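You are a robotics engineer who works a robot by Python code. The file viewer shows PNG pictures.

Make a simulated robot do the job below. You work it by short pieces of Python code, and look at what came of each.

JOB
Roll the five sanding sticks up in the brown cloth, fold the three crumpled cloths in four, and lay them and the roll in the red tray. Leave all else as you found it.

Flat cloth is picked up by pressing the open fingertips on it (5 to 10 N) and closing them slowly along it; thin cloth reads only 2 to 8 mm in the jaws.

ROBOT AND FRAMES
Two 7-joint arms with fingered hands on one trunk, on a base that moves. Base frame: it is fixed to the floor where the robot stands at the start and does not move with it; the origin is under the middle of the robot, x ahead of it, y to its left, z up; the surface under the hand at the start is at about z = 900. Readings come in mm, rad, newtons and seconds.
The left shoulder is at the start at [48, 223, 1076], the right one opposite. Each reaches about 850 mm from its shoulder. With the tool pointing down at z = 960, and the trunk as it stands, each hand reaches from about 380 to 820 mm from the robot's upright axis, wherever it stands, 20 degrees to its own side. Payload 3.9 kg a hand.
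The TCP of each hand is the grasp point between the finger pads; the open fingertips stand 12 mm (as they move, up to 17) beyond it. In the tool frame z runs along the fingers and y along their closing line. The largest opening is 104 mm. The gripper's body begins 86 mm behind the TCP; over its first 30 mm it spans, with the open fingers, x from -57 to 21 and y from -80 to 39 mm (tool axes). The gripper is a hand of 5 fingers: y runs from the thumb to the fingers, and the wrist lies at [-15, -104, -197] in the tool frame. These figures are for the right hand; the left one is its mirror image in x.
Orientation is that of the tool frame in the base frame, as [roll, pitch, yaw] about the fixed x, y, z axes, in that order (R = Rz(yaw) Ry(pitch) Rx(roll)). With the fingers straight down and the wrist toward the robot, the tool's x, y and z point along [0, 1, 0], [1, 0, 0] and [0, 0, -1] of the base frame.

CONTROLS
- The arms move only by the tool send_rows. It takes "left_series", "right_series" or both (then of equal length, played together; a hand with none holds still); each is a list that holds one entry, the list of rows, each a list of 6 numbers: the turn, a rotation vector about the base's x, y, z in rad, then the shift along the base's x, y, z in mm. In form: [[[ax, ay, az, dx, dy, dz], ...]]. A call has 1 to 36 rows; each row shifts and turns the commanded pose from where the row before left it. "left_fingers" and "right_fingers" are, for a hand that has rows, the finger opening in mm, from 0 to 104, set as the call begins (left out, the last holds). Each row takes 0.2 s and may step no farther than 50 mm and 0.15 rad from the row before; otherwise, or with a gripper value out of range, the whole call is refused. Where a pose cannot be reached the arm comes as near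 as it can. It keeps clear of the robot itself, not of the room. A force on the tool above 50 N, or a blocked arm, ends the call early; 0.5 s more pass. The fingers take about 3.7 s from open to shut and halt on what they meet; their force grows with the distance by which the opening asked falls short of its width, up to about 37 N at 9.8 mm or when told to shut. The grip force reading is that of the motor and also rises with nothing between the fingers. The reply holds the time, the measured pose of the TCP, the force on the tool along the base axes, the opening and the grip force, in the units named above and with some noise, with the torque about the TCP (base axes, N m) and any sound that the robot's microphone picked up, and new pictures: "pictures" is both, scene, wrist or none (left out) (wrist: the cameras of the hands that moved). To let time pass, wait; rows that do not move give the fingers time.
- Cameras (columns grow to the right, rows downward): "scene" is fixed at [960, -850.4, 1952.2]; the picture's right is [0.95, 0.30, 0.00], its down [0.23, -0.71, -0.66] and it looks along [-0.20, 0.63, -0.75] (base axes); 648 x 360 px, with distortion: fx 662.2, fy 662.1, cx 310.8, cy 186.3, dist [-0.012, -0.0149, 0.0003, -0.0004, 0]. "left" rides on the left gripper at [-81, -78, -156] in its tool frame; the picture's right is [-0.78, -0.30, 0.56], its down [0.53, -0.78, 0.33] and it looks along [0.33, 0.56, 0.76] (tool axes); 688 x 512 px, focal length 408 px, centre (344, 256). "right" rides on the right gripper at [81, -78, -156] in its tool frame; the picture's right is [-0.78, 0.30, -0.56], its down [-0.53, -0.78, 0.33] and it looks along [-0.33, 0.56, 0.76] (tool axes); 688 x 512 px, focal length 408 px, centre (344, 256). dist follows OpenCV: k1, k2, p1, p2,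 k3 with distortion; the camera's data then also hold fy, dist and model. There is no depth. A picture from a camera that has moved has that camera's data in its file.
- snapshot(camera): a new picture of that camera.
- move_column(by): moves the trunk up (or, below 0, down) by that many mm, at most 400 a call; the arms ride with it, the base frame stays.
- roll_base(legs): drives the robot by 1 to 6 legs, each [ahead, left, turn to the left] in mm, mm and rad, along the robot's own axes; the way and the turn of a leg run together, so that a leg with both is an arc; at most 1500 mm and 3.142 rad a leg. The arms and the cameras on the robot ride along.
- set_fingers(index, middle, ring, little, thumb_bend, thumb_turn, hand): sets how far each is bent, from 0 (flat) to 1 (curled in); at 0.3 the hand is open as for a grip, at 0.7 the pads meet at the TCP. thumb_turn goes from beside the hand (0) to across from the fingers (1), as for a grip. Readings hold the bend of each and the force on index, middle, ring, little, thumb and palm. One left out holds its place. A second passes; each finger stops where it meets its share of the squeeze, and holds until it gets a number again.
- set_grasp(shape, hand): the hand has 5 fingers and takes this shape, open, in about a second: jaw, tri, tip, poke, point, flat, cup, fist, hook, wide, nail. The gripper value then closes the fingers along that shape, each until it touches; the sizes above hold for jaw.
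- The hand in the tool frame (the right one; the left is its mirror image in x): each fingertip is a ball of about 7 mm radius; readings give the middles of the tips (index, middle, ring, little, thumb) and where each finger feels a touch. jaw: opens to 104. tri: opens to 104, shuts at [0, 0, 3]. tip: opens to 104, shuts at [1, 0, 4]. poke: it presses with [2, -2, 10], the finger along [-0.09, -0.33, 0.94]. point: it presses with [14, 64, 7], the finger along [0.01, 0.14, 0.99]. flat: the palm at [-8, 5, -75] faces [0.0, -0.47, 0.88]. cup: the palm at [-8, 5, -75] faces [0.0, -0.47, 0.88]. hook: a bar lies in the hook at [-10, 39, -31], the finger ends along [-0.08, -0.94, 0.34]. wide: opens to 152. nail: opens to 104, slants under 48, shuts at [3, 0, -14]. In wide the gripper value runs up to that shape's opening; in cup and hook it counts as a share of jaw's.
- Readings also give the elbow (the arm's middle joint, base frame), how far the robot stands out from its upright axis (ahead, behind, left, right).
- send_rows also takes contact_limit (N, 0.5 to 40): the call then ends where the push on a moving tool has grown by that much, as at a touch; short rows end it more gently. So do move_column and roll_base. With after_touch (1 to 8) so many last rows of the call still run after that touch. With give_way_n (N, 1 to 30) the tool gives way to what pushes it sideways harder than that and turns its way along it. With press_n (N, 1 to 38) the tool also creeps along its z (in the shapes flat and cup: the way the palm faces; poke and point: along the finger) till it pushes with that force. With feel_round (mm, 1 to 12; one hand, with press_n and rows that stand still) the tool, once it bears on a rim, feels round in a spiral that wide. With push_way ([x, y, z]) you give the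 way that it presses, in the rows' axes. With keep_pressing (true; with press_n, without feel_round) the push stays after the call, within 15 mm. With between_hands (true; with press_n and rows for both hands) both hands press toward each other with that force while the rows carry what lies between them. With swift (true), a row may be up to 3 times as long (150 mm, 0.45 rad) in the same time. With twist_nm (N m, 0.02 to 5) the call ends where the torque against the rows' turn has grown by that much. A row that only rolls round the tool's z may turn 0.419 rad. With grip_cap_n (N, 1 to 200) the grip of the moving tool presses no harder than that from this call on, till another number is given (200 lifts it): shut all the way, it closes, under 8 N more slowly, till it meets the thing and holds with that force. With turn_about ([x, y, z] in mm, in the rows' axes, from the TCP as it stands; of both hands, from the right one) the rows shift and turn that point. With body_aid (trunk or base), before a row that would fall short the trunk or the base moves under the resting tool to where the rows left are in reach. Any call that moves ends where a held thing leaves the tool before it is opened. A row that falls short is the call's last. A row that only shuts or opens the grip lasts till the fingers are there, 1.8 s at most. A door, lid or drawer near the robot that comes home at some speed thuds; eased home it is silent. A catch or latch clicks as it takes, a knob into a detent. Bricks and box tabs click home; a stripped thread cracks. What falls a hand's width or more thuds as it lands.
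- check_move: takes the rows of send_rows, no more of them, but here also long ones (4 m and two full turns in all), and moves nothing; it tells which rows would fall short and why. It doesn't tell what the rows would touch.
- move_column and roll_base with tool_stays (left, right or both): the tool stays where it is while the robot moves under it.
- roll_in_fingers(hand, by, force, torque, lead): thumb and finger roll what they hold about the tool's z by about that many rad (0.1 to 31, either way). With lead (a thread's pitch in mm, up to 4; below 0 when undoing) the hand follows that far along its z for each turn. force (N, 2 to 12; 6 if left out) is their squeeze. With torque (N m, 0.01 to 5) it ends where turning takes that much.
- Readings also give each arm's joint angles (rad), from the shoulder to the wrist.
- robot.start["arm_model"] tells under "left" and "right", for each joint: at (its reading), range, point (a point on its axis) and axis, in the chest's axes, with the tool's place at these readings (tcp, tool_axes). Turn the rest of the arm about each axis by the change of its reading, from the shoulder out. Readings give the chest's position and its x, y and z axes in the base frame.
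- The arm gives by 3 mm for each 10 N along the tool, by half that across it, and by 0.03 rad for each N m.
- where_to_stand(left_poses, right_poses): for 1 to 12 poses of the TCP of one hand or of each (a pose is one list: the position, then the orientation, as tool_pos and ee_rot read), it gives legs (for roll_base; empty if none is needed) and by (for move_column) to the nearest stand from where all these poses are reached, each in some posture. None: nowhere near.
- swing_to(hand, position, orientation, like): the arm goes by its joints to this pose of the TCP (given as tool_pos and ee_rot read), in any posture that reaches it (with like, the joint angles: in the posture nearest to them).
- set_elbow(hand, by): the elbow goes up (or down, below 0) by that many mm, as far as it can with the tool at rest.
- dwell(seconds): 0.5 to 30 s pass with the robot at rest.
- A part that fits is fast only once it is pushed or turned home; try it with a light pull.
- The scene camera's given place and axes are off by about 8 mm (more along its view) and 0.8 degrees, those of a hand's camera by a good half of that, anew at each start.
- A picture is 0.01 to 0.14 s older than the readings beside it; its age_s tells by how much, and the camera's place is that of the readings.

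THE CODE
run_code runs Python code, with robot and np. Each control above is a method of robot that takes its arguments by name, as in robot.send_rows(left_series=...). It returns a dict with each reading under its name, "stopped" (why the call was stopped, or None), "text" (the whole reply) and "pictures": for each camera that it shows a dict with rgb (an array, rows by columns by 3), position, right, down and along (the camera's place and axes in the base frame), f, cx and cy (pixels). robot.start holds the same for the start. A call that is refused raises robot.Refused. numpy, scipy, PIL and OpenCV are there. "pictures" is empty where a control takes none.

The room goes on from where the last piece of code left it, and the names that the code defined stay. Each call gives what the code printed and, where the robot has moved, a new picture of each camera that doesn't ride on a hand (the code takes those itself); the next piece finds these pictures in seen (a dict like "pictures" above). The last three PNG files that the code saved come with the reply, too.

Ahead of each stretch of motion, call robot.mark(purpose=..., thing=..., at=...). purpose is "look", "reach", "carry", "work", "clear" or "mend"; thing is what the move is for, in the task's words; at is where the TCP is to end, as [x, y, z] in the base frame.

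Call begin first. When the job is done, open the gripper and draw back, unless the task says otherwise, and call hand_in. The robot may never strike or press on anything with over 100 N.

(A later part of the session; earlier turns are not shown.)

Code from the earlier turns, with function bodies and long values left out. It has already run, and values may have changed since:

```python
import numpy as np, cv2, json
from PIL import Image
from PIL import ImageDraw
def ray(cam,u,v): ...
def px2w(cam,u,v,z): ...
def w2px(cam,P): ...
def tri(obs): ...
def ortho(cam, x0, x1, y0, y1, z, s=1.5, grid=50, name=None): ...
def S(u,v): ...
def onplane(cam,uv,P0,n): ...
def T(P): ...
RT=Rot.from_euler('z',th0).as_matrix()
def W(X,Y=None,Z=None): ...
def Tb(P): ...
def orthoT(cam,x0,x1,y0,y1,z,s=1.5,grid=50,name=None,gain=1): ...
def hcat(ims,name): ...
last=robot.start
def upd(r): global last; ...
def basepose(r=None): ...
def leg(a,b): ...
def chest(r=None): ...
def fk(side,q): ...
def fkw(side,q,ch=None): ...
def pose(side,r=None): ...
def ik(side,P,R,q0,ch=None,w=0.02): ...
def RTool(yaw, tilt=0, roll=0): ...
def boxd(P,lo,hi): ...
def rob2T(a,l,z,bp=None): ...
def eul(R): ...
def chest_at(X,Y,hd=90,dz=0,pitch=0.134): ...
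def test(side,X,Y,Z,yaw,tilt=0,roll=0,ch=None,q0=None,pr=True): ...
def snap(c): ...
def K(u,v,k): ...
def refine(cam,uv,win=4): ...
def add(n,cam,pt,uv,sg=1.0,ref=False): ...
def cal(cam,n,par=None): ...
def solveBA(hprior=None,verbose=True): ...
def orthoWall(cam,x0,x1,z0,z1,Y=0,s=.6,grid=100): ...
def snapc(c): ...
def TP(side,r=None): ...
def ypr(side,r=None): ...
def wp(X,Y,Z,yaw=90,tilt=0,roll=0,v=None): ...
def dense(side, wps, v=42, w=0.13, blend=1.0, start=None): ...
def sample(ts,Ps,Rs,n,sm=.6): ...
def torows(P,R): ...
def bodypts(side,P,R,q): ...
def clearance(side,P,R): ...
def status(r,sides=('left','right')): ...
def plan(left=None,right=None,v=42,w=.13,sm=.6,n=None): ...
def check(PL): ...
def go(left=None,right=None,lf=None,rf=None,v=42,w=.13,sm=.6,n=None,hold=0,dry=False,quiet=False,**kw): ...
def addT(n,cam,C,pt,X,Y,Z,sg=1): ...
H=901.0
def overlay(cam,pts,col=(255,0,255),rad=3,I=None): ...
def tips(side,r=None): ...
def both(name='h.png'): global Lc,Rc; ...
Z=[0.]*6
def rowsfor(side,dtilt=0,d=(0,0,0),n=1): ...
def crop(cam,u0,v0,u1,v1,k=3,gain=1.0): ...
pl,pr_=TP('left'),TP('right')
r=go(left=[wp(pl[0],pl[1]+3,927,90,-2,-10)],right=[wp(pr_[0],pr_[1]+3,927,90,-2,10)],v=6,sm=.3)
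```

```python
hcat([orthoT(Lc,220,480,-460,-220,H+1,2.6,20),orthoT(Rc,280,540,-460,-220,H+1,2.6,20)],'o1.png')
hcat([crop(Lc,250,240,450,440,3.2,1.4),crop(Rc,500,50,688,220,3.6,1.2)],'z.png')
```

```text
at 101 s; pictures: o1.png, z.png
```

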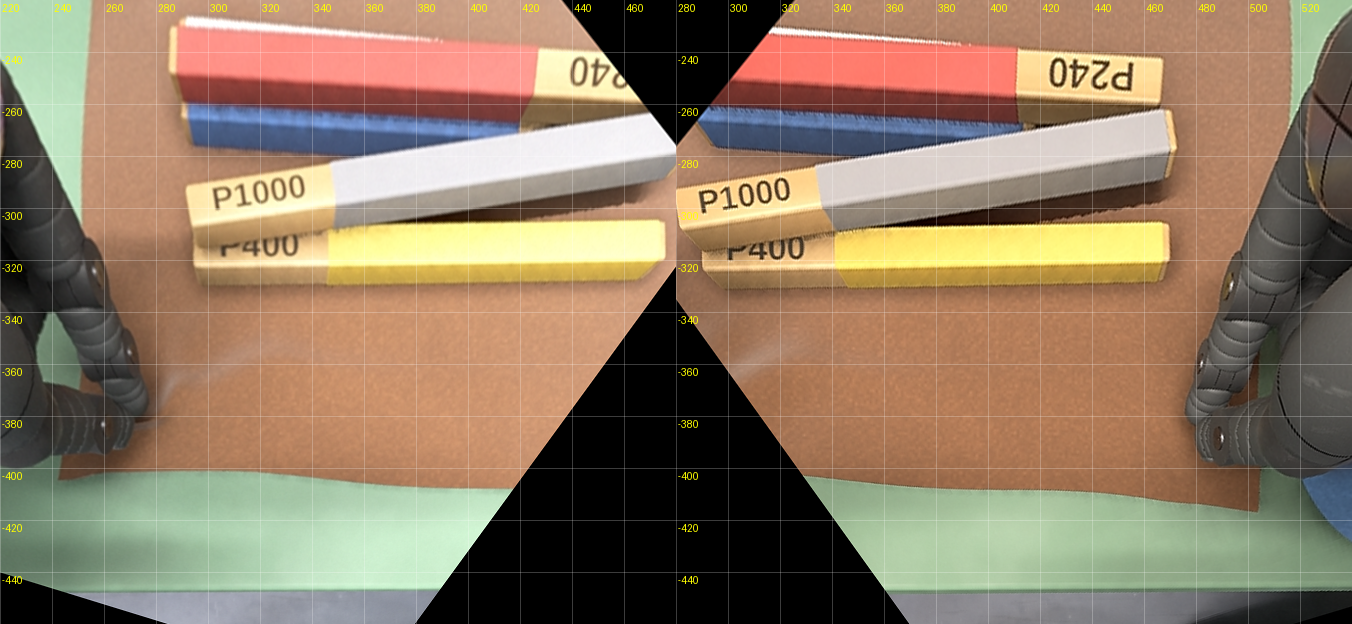

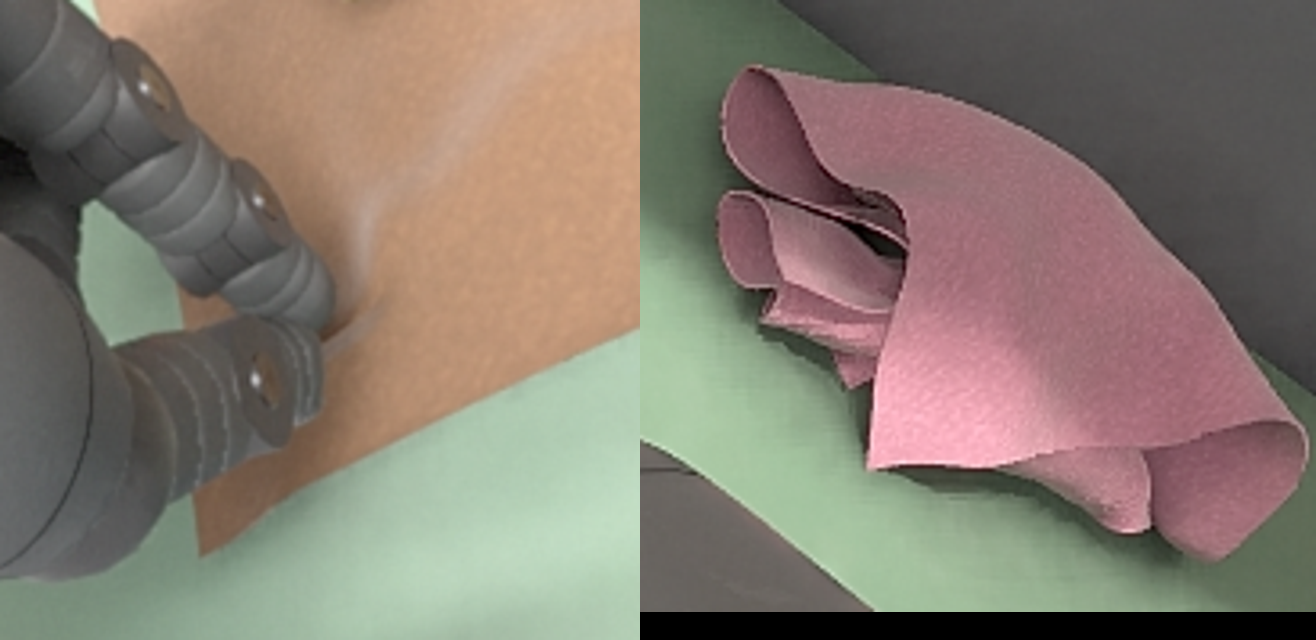

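```python
def dirv(yaw): return np.array([np.cos(np.radians(yaw)),np.sin(np.radians(yaw))])
tl=np.array([250,-397.]); tr=np.array([496,-409.])
cl=tl+dirv(57)*31; cr=tr+dirv(123)*31; print(cl,cr)
robot.mark(purpose='mend',thing='near edge of the brown cloth',at=W(*cl,914).tolist())
Lw=[wp(272,-383,930,88,-2,-9,v=4),wp(*cl,945,57,-1)]; Rw=[wp(481,-387,930,92,-2,9,v=4),wp(*cr,945,123,-1)]
go(left=Lw,right=Rw,dry=True)
r=go(left=Lw,right=Rw,lf=46,rf=46)
r=upd(robot.set_grasp(shape='jaw',hand='left')); r=upd(robot.set_grasp(shape='jaw',hand='right'))
r=go(left=[wp(*cl,938,57,-1,v=1),wp(*cl,920,57,-1,v=5)],right=[wp(*cr,938,123,-1,v=1),wp(*cr,920,123,-1,v=5)],lf=46,rf=46,sm=.3)
print(r['left_fingertips'],r['right_fingertips'],r['left_moment'],r['right_moment'])
both()
def orthotips(cam,side,x0,x1,y0,y1,z=None,s=2.6,grid=20):
    I=orthoT(cam,x0,x1,y0,y1,H+1 if z is None else z,s,grid); d=ImageDraw.Draw(I)
    for sd in ([side] if isinstance(side,str) else side):
        for i,t in enumerate(Tb(tips(sd))):
            if i in (0,1,4): u,v=(t[0]-x0)*s,(y1-t[1])*s; d.ellipse([u-7*s,v-7*s,u+7*s,v+7*s],outline=(0,255,255) if i<4 else (255,255,0))
    return I
hcat([orthotips(Lc,'left',220,480,-460,-220),orthotips(Rc,'right',280,540,-460,-220)],'o1.png')
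```

```text
[ 266.88381009 -371.00121239] [ 479.11618991 -383.00121239]
left rows 9 near {} ikerr 0.0 q [ 2.14  0.61 -1.85  2.03 -1.78  0.99 -2.17]
right rows 9 near {} ikerr 0.0 q [ 1.46  0.99 -1.04  2.13 -1.82  1.37 -2.63]
hands apart (39, 'cam', 'cam', 0)
every row is in reach
left fingertips at the last pose, as now bent (base frame): [[571.0, -165.0, 940.0], [557.0, -161.0, 1001.0], [544.0, -151.0, 1007.0], [535.0, -143.0, 1013.0], [560.0, -168.0, 941.0]]
right fingertips at the last pose, as now bent (base frame): [[768.0, -213.0, 941.0], [781.0, -215.0, 1001.0], [796.0, -211.0, 1008.0], [807.0, -209.0, 1013.0], [776.0, -222.0, 942.0]]
left T [ 266.4 -371.2  945. ] ypr [56.7 -0.8  0. ] F [-0.6, 0.0, -0.7] w 47.5 g 0.1 ff [0.0, 0.0, 0.0, 0.0, 0.0, 0.0]
right T [ 479.3 -383.8  945.4] ypr [123.1  -0.9   0.2] F [0.0, -0.1, 0.2] w 45.9 g 0.1 ff [0.1, 0.1, 0.0, 0.0, 0.1, 0.0]
t 103.2 stopped None ["left joints allow a turn about the tool's z of: [0.524, -5.76]", "right joints allow a turn about the tool's z of: [5.934, -0.175]"]
left T [ 267.7 -370.6  919.8] ypr [56.9 -0.8 -0.1] F [-1.0, -0.1, -0.7] w 46.6 g 0.1 ff [0.1, 0.0, 0.0, 0.0, 0.0, 0.1]
right T [ 479.6 -383.3  919.9] ypr [123.   -1.   -0.2] F [-0.3, -0.3, 0.1] w 45.6 g 0.1 ff [0.1, 0.0, 0.0, 0.1, 0.1, 0.1]
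t 108.9 stopped None ["left joints allow a turn about the tool's z of: [0.524, -5.76]", "right joints allow a turn about the tool's z of: [5.934, -0.175]"]
[[-6.8, 30.1, 3.9], [10.9, 30.9, 4.4], [28.5, 30.7, -0.2], [42.9, 32.8, -11.8], [0.5, -31.2, 2.8]] [[6.2, 30.3, 4.1], [-10.6, 29.7, 4.2], [-27.1, 31.1, -0.1], [-43.3, 33.4, -13.1], [0.1, -31.1, 3.1]] [0.08, -0.2, -0.04] [0.05, -0.04, -0.01]
at 109 s; pictures: scene, h.png, o1.png
```

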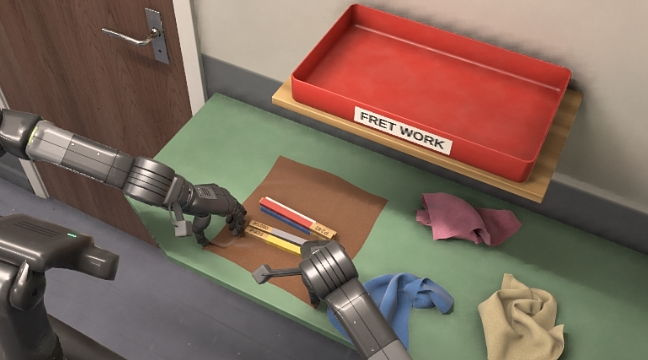

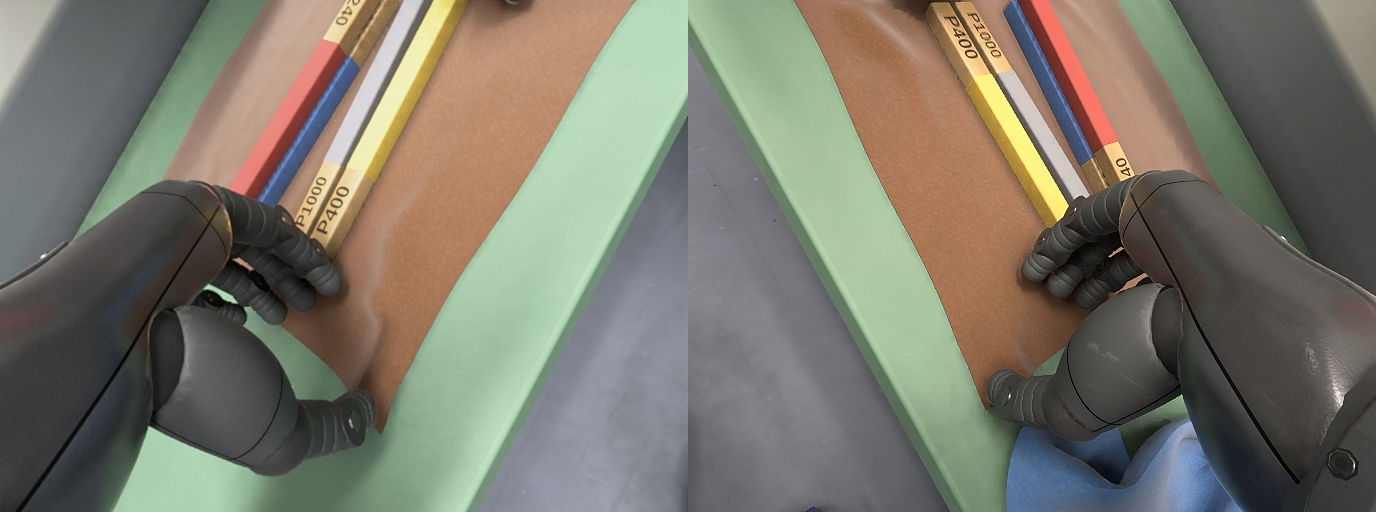

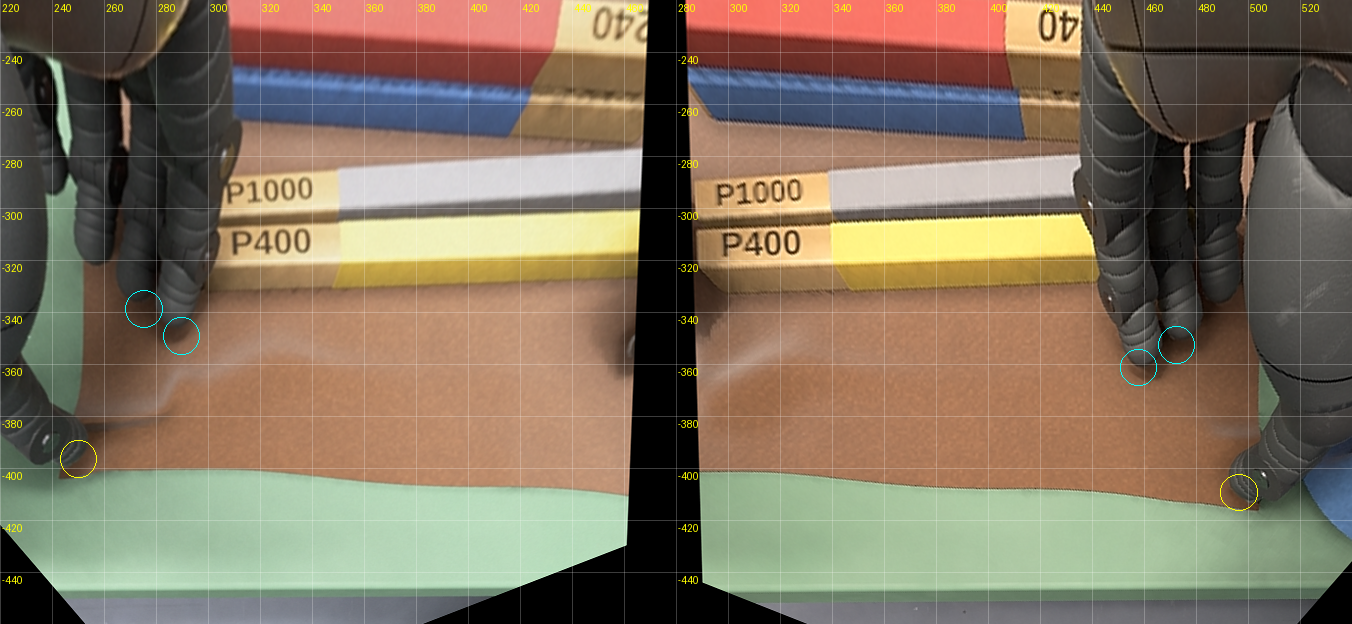

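```python
def wr(side,r=None):
    r=r or last; R=pose(side,r)[1]; return R.T@np.array(r[side+'_contact_force']),R.T@np.array(r[side+'_moment'])
free={s:wr(s) for s in ('left','right')}
def bal(side,free,r=None):
    F,M=wr(side,r); dF=F-free[side][0]; dM=M-free[side][1]
    return dict(Fz=round(-dF[2],1),y_cop=round(1000*dM[0]/dF[2],1),x_cop=round(-1000*dM[1]/dF[2],1),Fy=round(dF[1],1))
robot.mark(purpose='work',thing='near edge of the brown cloth',at=W(*cl,912).tolist())
r=upd(robot.send_rows(left_series=[[Z]*6],right_series=[[Z]*6],press_n=8)); status(r)
print([bal(s,free) for s in ('left','right')])
```

```text
left T [ 267.8 -370.4  912.4] ypr [56.8  0.1 -0.1] F [-1.2, 1.2, 8.3] w 45.4 g 0.0 ff [0.1, 0.0, 0.0, 0.1, 0.1, 0.0]
right T [ 479.1 -382.9  912.2] ypr [123.   -0.4  -0.3] F [0.6, -0.4, 9.2] w 45.8 g 0.0 ff [0.6, 0.0, 0.0, 0.1, 0.1, 0.0]
t 110.6 stopped None ["left joints allow a turn about the tool's z of: [0.524, -5.76]", "right joints allow a turn about the tool's z of: [5.934, -0.175]"]
[{'Fz': np.float64(9.0), 'y_cop': np.float64(20.4), 'x_cop': np.float64(-0.4), 'Fy': np.float64(0.8)}, {'Fz': np.float64(9.1), 'y_cop': np.float64(9.2), 'x_cop': np.float64(2.1), 'Fy': np.float64(-0.5)}]
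at 111 s; pictures: scene
```

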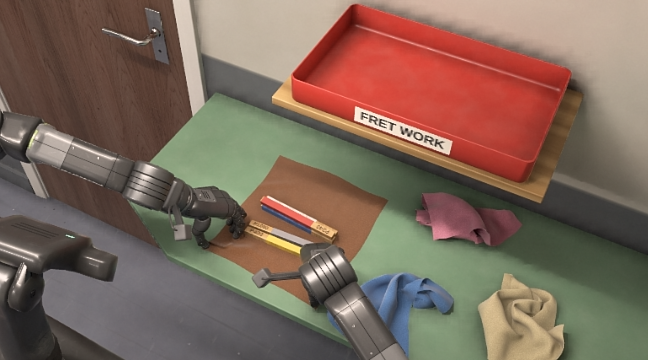

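```python
dl=np.r_[dirv(57)*16,0]; dr=np.r_[dirv(123)*16,0]
r=upd(robot.send_rows(left_series=[rowsfor('left',.5,dl,8)+[Z]*4],right_series=[rowsfor('right',0,dr,8)+[Z]*4],press_n=8,left_fingers=0,right_fingers=0,grip_cap_n=20)); status(r)
print(r['left_fingertips'],r['right_fingertips'])
both()
hcat([crop(Lc,220,220,450,440,3,1.4),crop(Rc,240,220,470,440,3,1.4)],'z.png')
```

```text
left T [ 276.5 -357.4  912.4] ypr [56.8 -0.2  0. ] F [0.0, 0.6, 6.2] w 0.0 g 19.9 ff [0.1, 0.0, 0.1, 0.0, 0.0, 0.0]
right T [ 469.2 -369.2  912.8] ypr [123.1  -0.6  -0.3] F [-1.2, 0.2, 7.9] w 0.0 g 20.5 ff [0.0, 0.1, 0.1, 0.0, 0.0, 0.0]
t 113.4 stopped None ["left joints allow a turn about the tool's z of: [0.524, -5.76]", "right joints allow a turn about the tool's z of: [5.934, -0.175]"]
[[-7.4, 9.2, 4.2], [10.0, 1.2, 3.9], [27.6, -0.2, -0.3], [43.3, 1.1, -12.1], [-0.9, -4.9, 2.3]] [[6.6, 3.0, 3.9], [-10.8, 3.4, 4.4], [-26.9, -0.1, 0.5], [-42.8, 2.0, -12.4], [0.3, -7.2, 3.7]]
at 113 s; pictures: scene, h.png, z.png
```

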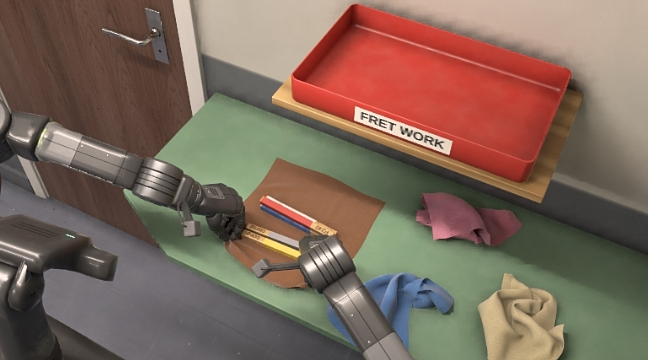

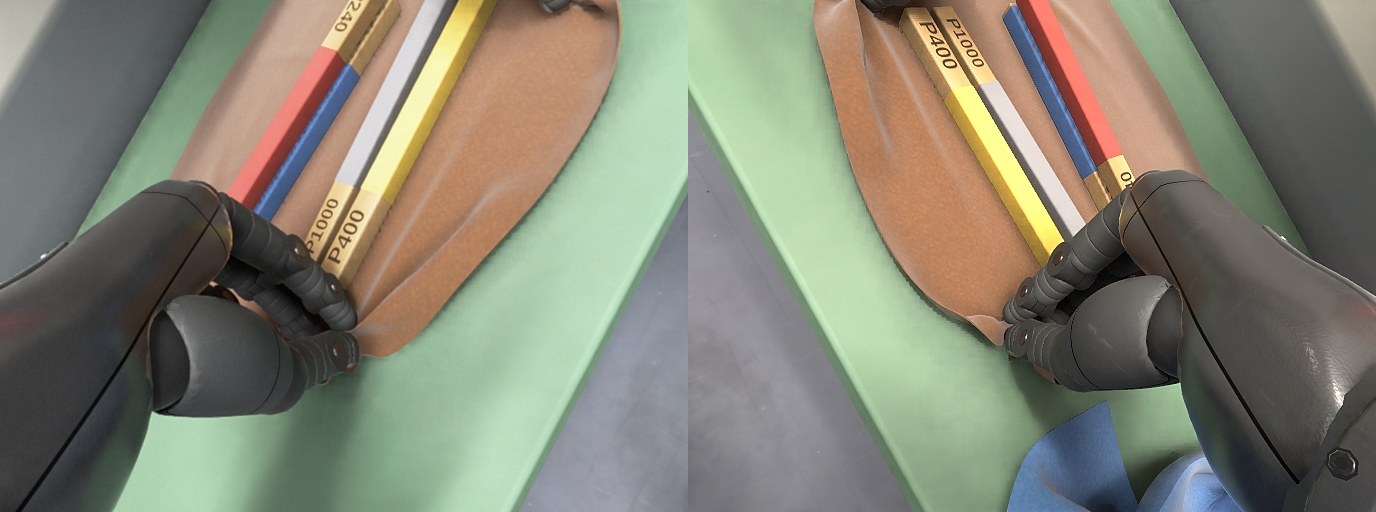

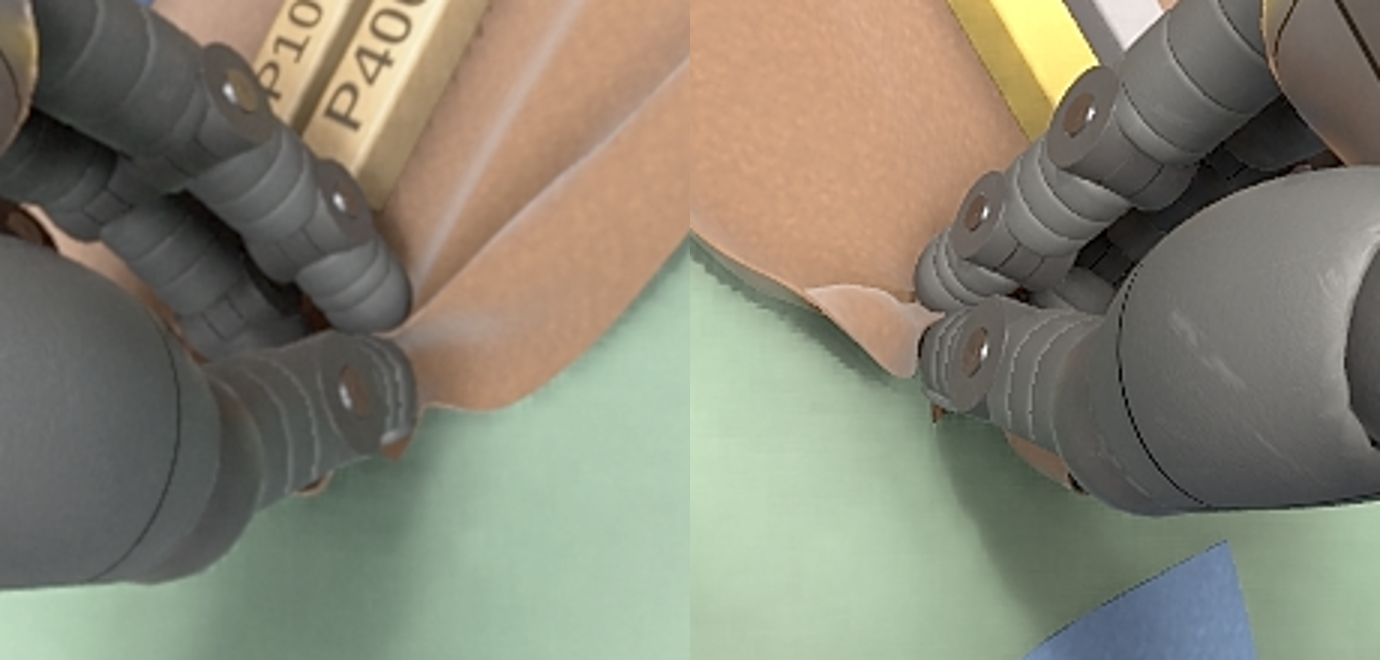

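```python
pl,pr_=TP('left'),TP('right')
robot.mark(purpose='work',thing='brown cloth',at=W(272,-345,950).tolist())
r=go(left=[wp(pl[0]-1,pl[1]+3,930,57,0,v=7),wp(272,-345,950,57,-3,v=10)],right=[wp(pr_[0]+1,pr_[1]+3,930,123,0,v=7),wp(474,-352,950,123,-3,v=10)],sm=.3)
both()
def sceneT(x0=150,x1=650,y0=-470,y1=-50,z=None,s=1.6,name=None,grid=50,n=3):
    cs=[snapc('scene') for _ in range(n)]; c=cs[0]; c['rgb']=np.mean([a['rgb'] for a in cs],0).astype(np.uint8)
    global Sc; Sc=c
    return orthoT(c,x0,x1,y0,y1,H+1 if z is None else z,s,grid,name)
sceneT(name='s.png')
```

```text
left T [ 271.7 -345.4  946. ] ypr [57.3 -3.3 -0. ] F [-0.7, 0.1, -0.5] w 0.0 g 20.2 ff [0.0, 0.0, 0.0, 0.0, 0.1, 0.1]
right T [ 475.1 -352.6  945.5] ypr [ 1.231e+02 -3.500e+00  1.000e-01] F [0.0, -0.5, 0.0] w 0.0 g 19.8 ff [0.1, 0.1, 0.0, 0.0, 0.0, 0.1]
t 115.2 stopped None ["left joints allow a turn about the tool's z of: [0.349, -5.934]", "right joints allow a turn about the tool's z of: [5.934, -0.175]"]
at 115 s; pictures: scene, h.png, s.png
```

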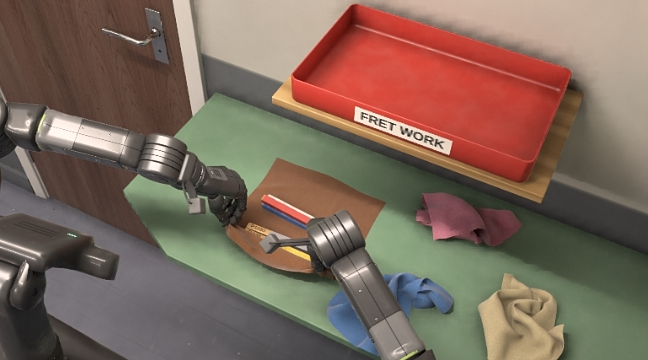

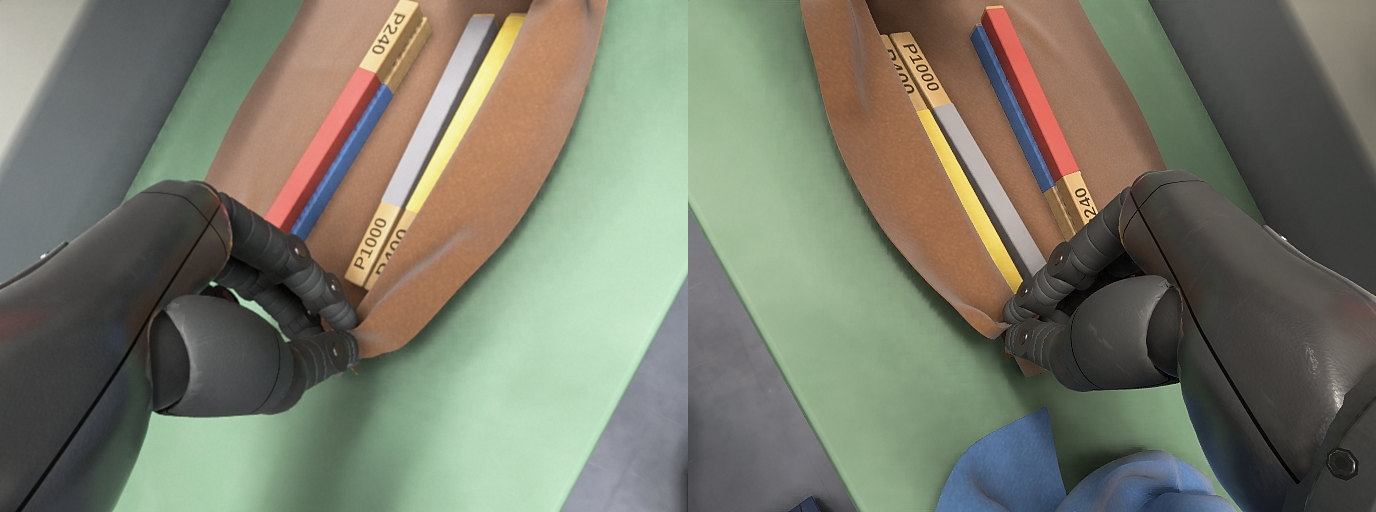

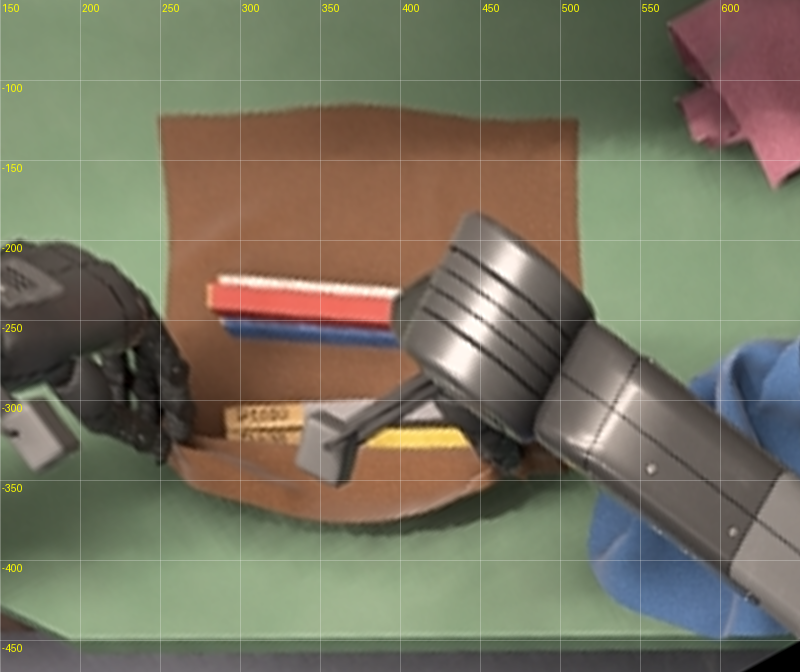

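```python
Lw=[wp(271,-325,962,57,-4,v=10),wp(271,-285,962,57,-6,v=12)]; Rw=[wp(475,-329,962,123,-4,v=10),wp(475,-288,962,123,-6,v=12)]
go(left=Lw,right=Rw,dry=True)
robot.mark(purpose='work',thing='brown cloth',at=W(271,-225,925).tolist())
r=go(left=Lw,right=Rw,sm=.4)
both(); sceneT(name='s.png')
```

```text
left rows 9 near {} ikerr 0.0 q [ 2.08  0.46 -1.8   1.59 -1.54  1.05 -2.54]
right rows 9 near {} ikerr 0.0 q [ 1.57  0.74 -1.08  1.67 -1.79  1.46 -2.85]
hands apart (70, 'cam', 'cam', 8)
every row is in reach
left fingertips at the last pose, as now bent (base frame): [[597.0, -81.0, 957.0], [579.0, -74.0, 958.0], [565.0, -63.0, 962.0], [556.0, -50.0, 974.0], [583.0, -86.0, 959.0]]
right fingertips at the last pose, as now bent (base frame): [[778.0, -123.0, 958.0], [794.0, -116.0, 957.0], [810.0, -112.0, 962.0], [823.0, -104.0, 974.0], [788.0, -129.0, 959.0]]
left T [ 271.  -285.4  962.1] ypr [56.8 -5.8 -0. ] F [-0.7, -0.2, -1.2] w 0.0 g 19.6 ff [0.1, 0.0, 0.0, 0.0, 0.0, 0.2]
right T [ 475.4 -287.9  962.6] ypr [122.8  -5.8  -0.2] F [-0.4, -0.5, -0.3] w 0.0 g 20.1 ff [0.0, 0.0, 0.0, 0.0, 0.0, 0.0]
t 117.3 stopped None ["left joints allow a turn about the tool's z of: [0.175, -2.269]", "right joints allow a turn about the tool's z of: [2.793, 0.0]"]
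at 117 s; pictures: scene, h.png, s.png
```

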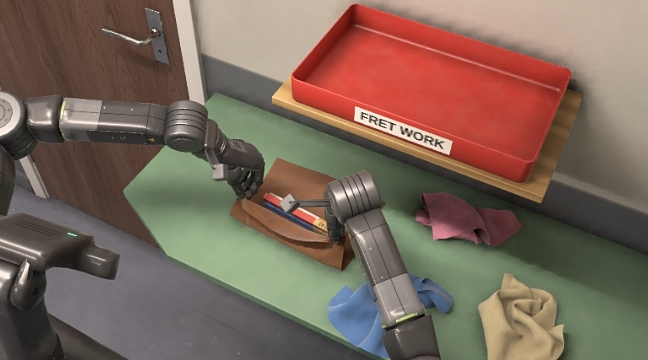

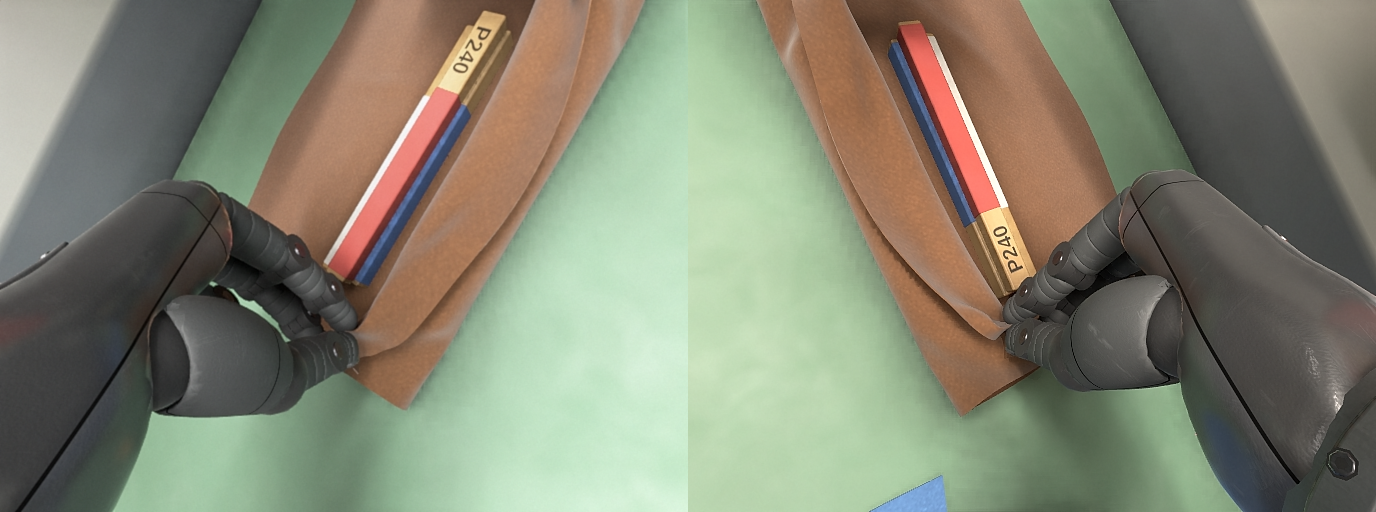

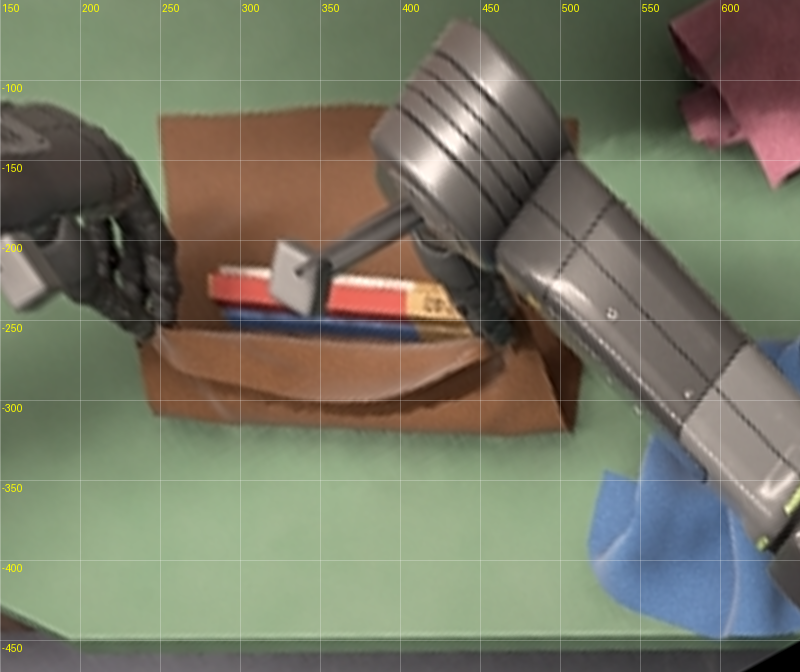

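```python
Lw=[wp(270,-245,956,57,-8,v=14),wp(270,-215,942,57,-12,v=12),wp(270,-205,920,57,-14,v=9)]; Rw=[wp(476,-249,956,121,-8,v=14),wp(476,-221,942,118,-12,v=12),wp(476,-211,920,117,-14,v=9)]
go(left=Lw,right=Rw,dry=True)
r=go(left=Lw,right=Rw,sm=.4)
both(); sceneT(name='s.png')
```

```text
left rows 11 near {} ikerr 0.0 q [ 1.93  0.22 -1.79  1.02 -1.39  1.14 -2.92]
right rows 11 near {'shelf': (0, 'wrist', 6), 'trayF': (14, 'wrist', 6)} ikerr 0.0 q [ 1.61  0.51 -1.17  1.2  -1.85  1.47 -2.98]
hands apart (39, 'cam', 'cam', 9)
every row is in reach
left fingertips at the last pose, as now bent (base frame): [[610.0, -2.0, 914.0], [593.0, 4.0, 916.0], [579.0, 16.0, 920.0], [571.0, 30.0, 931.0], [597.0, -7.0, 918.0]]
right fingertips at the last pose, as now bent (base frame): [[793.0, -46.0, 915.0], [810.0, -42.0, 914.0], [826.0, -40.0, 920.0], [839.0, -31.0, 931.0], [803.0, -55.0, 917.0]]
left T [ 269.7 -204.4  919.7] ypr [ 57.  -14.1   0.2] F [-0.6, 0.2, -0.2] w 0.0 g 20.4 ff [0.0, 0.0, 0.0, 0.0, 0.1, 0.0]
right T [ 475.6 -210.5  919.9] ypr [117.1 -13.9   0.2] F [-0.1, -0.2, 0.4] w 0.0 g 19.9 ff [0.0, 0.1, 0.0, 0.0, 0.1, 0.0]
t 119.7 stopped None ["left joints allow a turn about the tool's z of: [0.0, -1.396]", "right joints allow a turn about the tool's z of: [1.92, 0.0]"]
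at 120 s; pictures: scene, h.png, s.png
```

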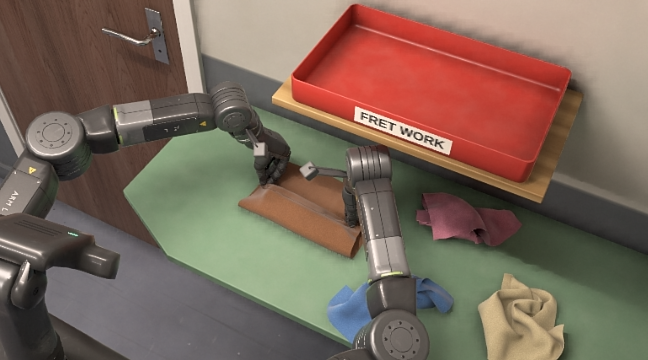

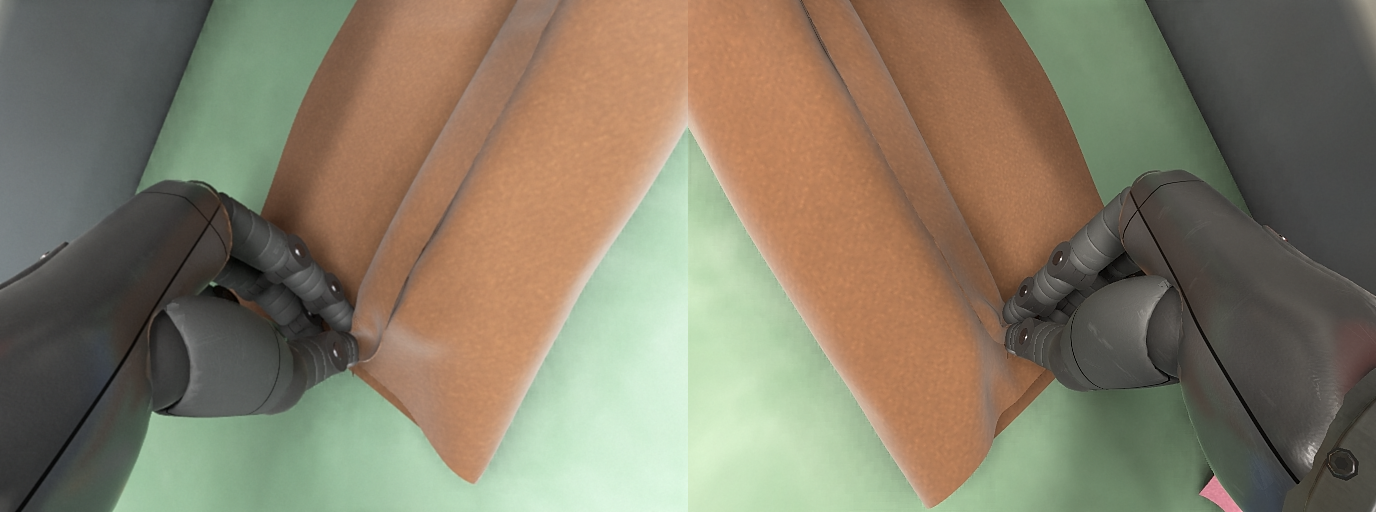

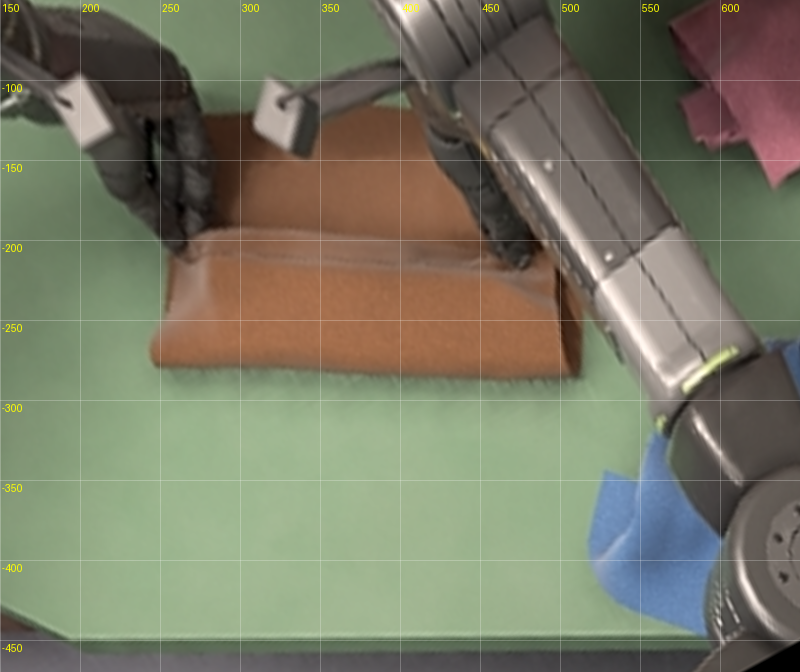

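```python
_go=go
def go(left=None,right=None,minclear=5,show=False,**kw):
    if not kw.get('dry'):
        PL=plan(left,right,kw.get('v',42),kw.get('w',.13),kw.get('sm',.6),kw.get('n'))
        for s,(P,R) in PL.items():
            c,e,q,B=clearance(s,P,R)
            bad={k:v for k,v in c.items() if v[0]<minclear}
            if show or bad or e>6: print(s,'near',c,'ikerr',e)
            if bad: raise RuntimeError('too close')
    return _go(left,right,**kw)
robot.mark(purpose='clear',thing='brown cloth',at=W(262,-240,950).tolist())
r=go(left=[wp(269,-199,920,57,-10)],right=[wp(477,-205,920,117,-10)],lf=24,rf=24,n=5)
Lw=[wp(262,-200,944,60,0,v=9),wp(255,-245,960,65,8,v=25)]; Rw=[wp(484,-206,942,117,2,v=9),wp(505,-250,956,120,15,v=25)]
r=go(left=Lw,right=Rw,show=True)
both(); sceneT(name='s.png')
```

```text
left T [ 268.9 -199.1  919.8] ypr [ 56.9 -10.4  -0.2] F [-0.7, 0.1, -0.6] w 23.4 g 0.1 ff [0.1, 0.0, 0.0, 0.1, 0.1, 0.1]
right T [ 477.1 -205.   919.1] ypr [ 1.171e+02 -1.030e+01  1.000e-01] F [0.0, -0.1, 0.0] w 24.8 g 0.0 ff [0.2, 0.0, 0.1, 0.1, 0.0, 0.0]
t 121.2 stopped None ["left joints allow a turn about the tool's z of: [0.0, -1.571]", "right joints allow a turn about the tool's z of: [1.92, 0.0]"]
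left near {} ikerr 0.0
right near {'shelf': (22, 'wrist', 2), 'trayF': (39, 'wrist', 2)} ikerr 0.0
left T [ 255.7 -244.7  960.2] ypr [65.4  8.3  0. ] F [-0.9, 0.3, -0.8] w 23.4 g 0.1 ff [0.0, 0.1, 0.0, 0.0, 0.0, 0.0]
right T [ 505.3 -249.7  956. ] ypr [1.197e+02 1.490e+01 1.000e-01] F [-0.1, 0.0, 0.1] w 24.8 g 0.2 ff [0.0, 0.0, 0.0, 0.0, 0.1, 0.0]
t 123.0 stopped None ["left joints allow a turn about the tool's z of: [0.349, -2.443]", "right joints allow a turn about the tool's z of: [6.109, 0.0]"]
at 123 s; pictures: scene, h.png, s.png
```

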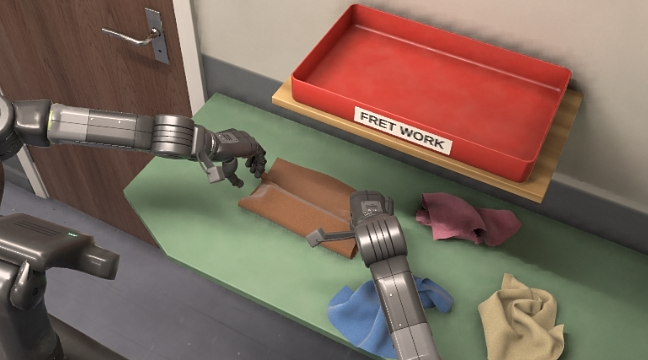

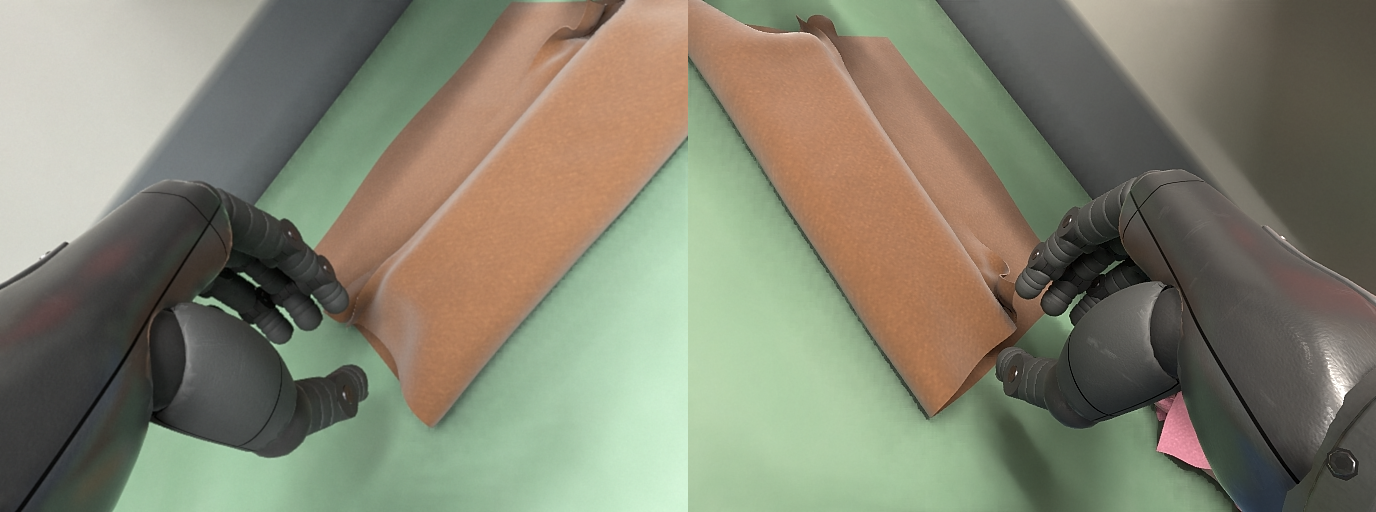

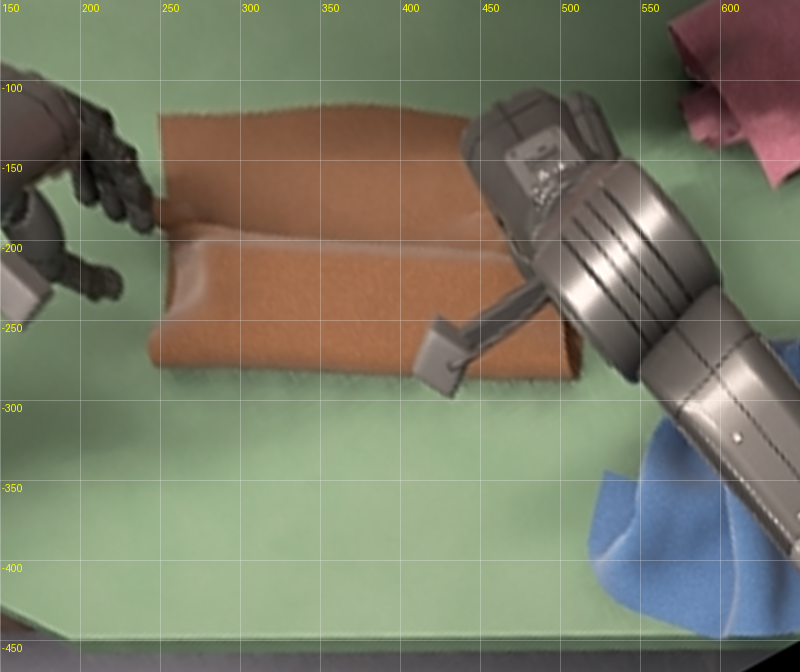

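```python
hcat([crop(Lc,300,0,688,440,1.6,1.2),crop(Rc,0,0,388,440,1.6,1.2)],'z.png')
robot.mark(purpose='reach',thing='sticks in the brown cloth',at=W(367,-248,914.5).tolist())
r=upd(robot.set_grasp(shape='tri',hand='left')); print(r['left_fingertips'])
Lw=[wp(275,-246,960,70,6,v=15),wp(367,-248,948,87.8,2)]; Rw=[wp(590,-290,985,120,20),wp(610,-300,990,120,20)]
go(left=Lw,right=Rw,dry=True)
r=go(left=Lw,right=Rw,lf=88); print(r['left_fingertips'])
both(); sceneT(name='s.png')
```

```text
[[-8.8, 57.9, 2.7], [9.1, 58.4, 4.2], [24.5, -8.8, -51.8], [37.0, -9.8, -58.5], [-0.4, -59.2, 1.9]]
left rows 6 near {} ikerr 0.0 q [ 2.08  0.08 -1.88  1.39 -1.83  1.18 -1.76]
right rows 6 near {} ikerr 13.0 q [ 2.14  1.34 -1.86  1.93 -1.57  0.67 -2.99]
hands apart (122, 'cam', 'body', 5)
right hand would fall short: row 4, 6 (row 4: joint 7 at its end (1 is at the shoulder); short by 7.0 mm and 0.0 rad; another posture of the arm reaches the last pose; with body_aid the robot looks for a place from which the rows are in reach)
left fingertips at the last pose, as now bent (base frame): [[708.0, -9.0, 947.0], [691.0, -4.0, 946.0], [660.0, -66.0, 1003.0], [649.0, -66.0, 1008.0], [673.0, -122.0, 944.0]]
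right fingertips at the last pose, as now bent (base frame): [[903.0, -144.0, 993.0], [919.0, -138.0, 993.0], [936.0, -134.0, 997.0], [950.0, -131.0, 1009.0], [921.0, -176.0, 980.
right near {} ikerr 13.0
left T [ 334.6 -247.3  951.4] ypr [81.6  3.5 -0.1] F [-1.1, 0.4, -0.7] w 89.5 g 0.0 ff [0.0, 0.0, 0.0, 0.0, 0.1, 0.0]
right T [ 581.4 -286.2  981.4] ypr [119.8  19.3   0. ] F [0.2, -0.1, 0.2] w 24.8 g 0.1 ff [0.1, 0.0, 0.0, 0.0, 0.0, 0.1]
t 126.5 stopped None ['right hand out of reach, approached as far as the arm can: row 4 (row 4: joint 7 at its end (1 is at the shoulder); short by 7.0 mm and 0.0 rad)', "left joints allow a turn about the tool's z of: [0.698, -1.571]", "right joints allow a turn about the tool's z of: [6.109, 0.0]"]
[[-7.9, 50.9, 4.1], [9.7, 51.3, 4.4], [25.1, -7.2, -56.0], [36.2, -9.1, -60.8], [-0.3, -52.2, 3.3]]
at 126 s; pictures: scene, z.png, h.png, s.png
```

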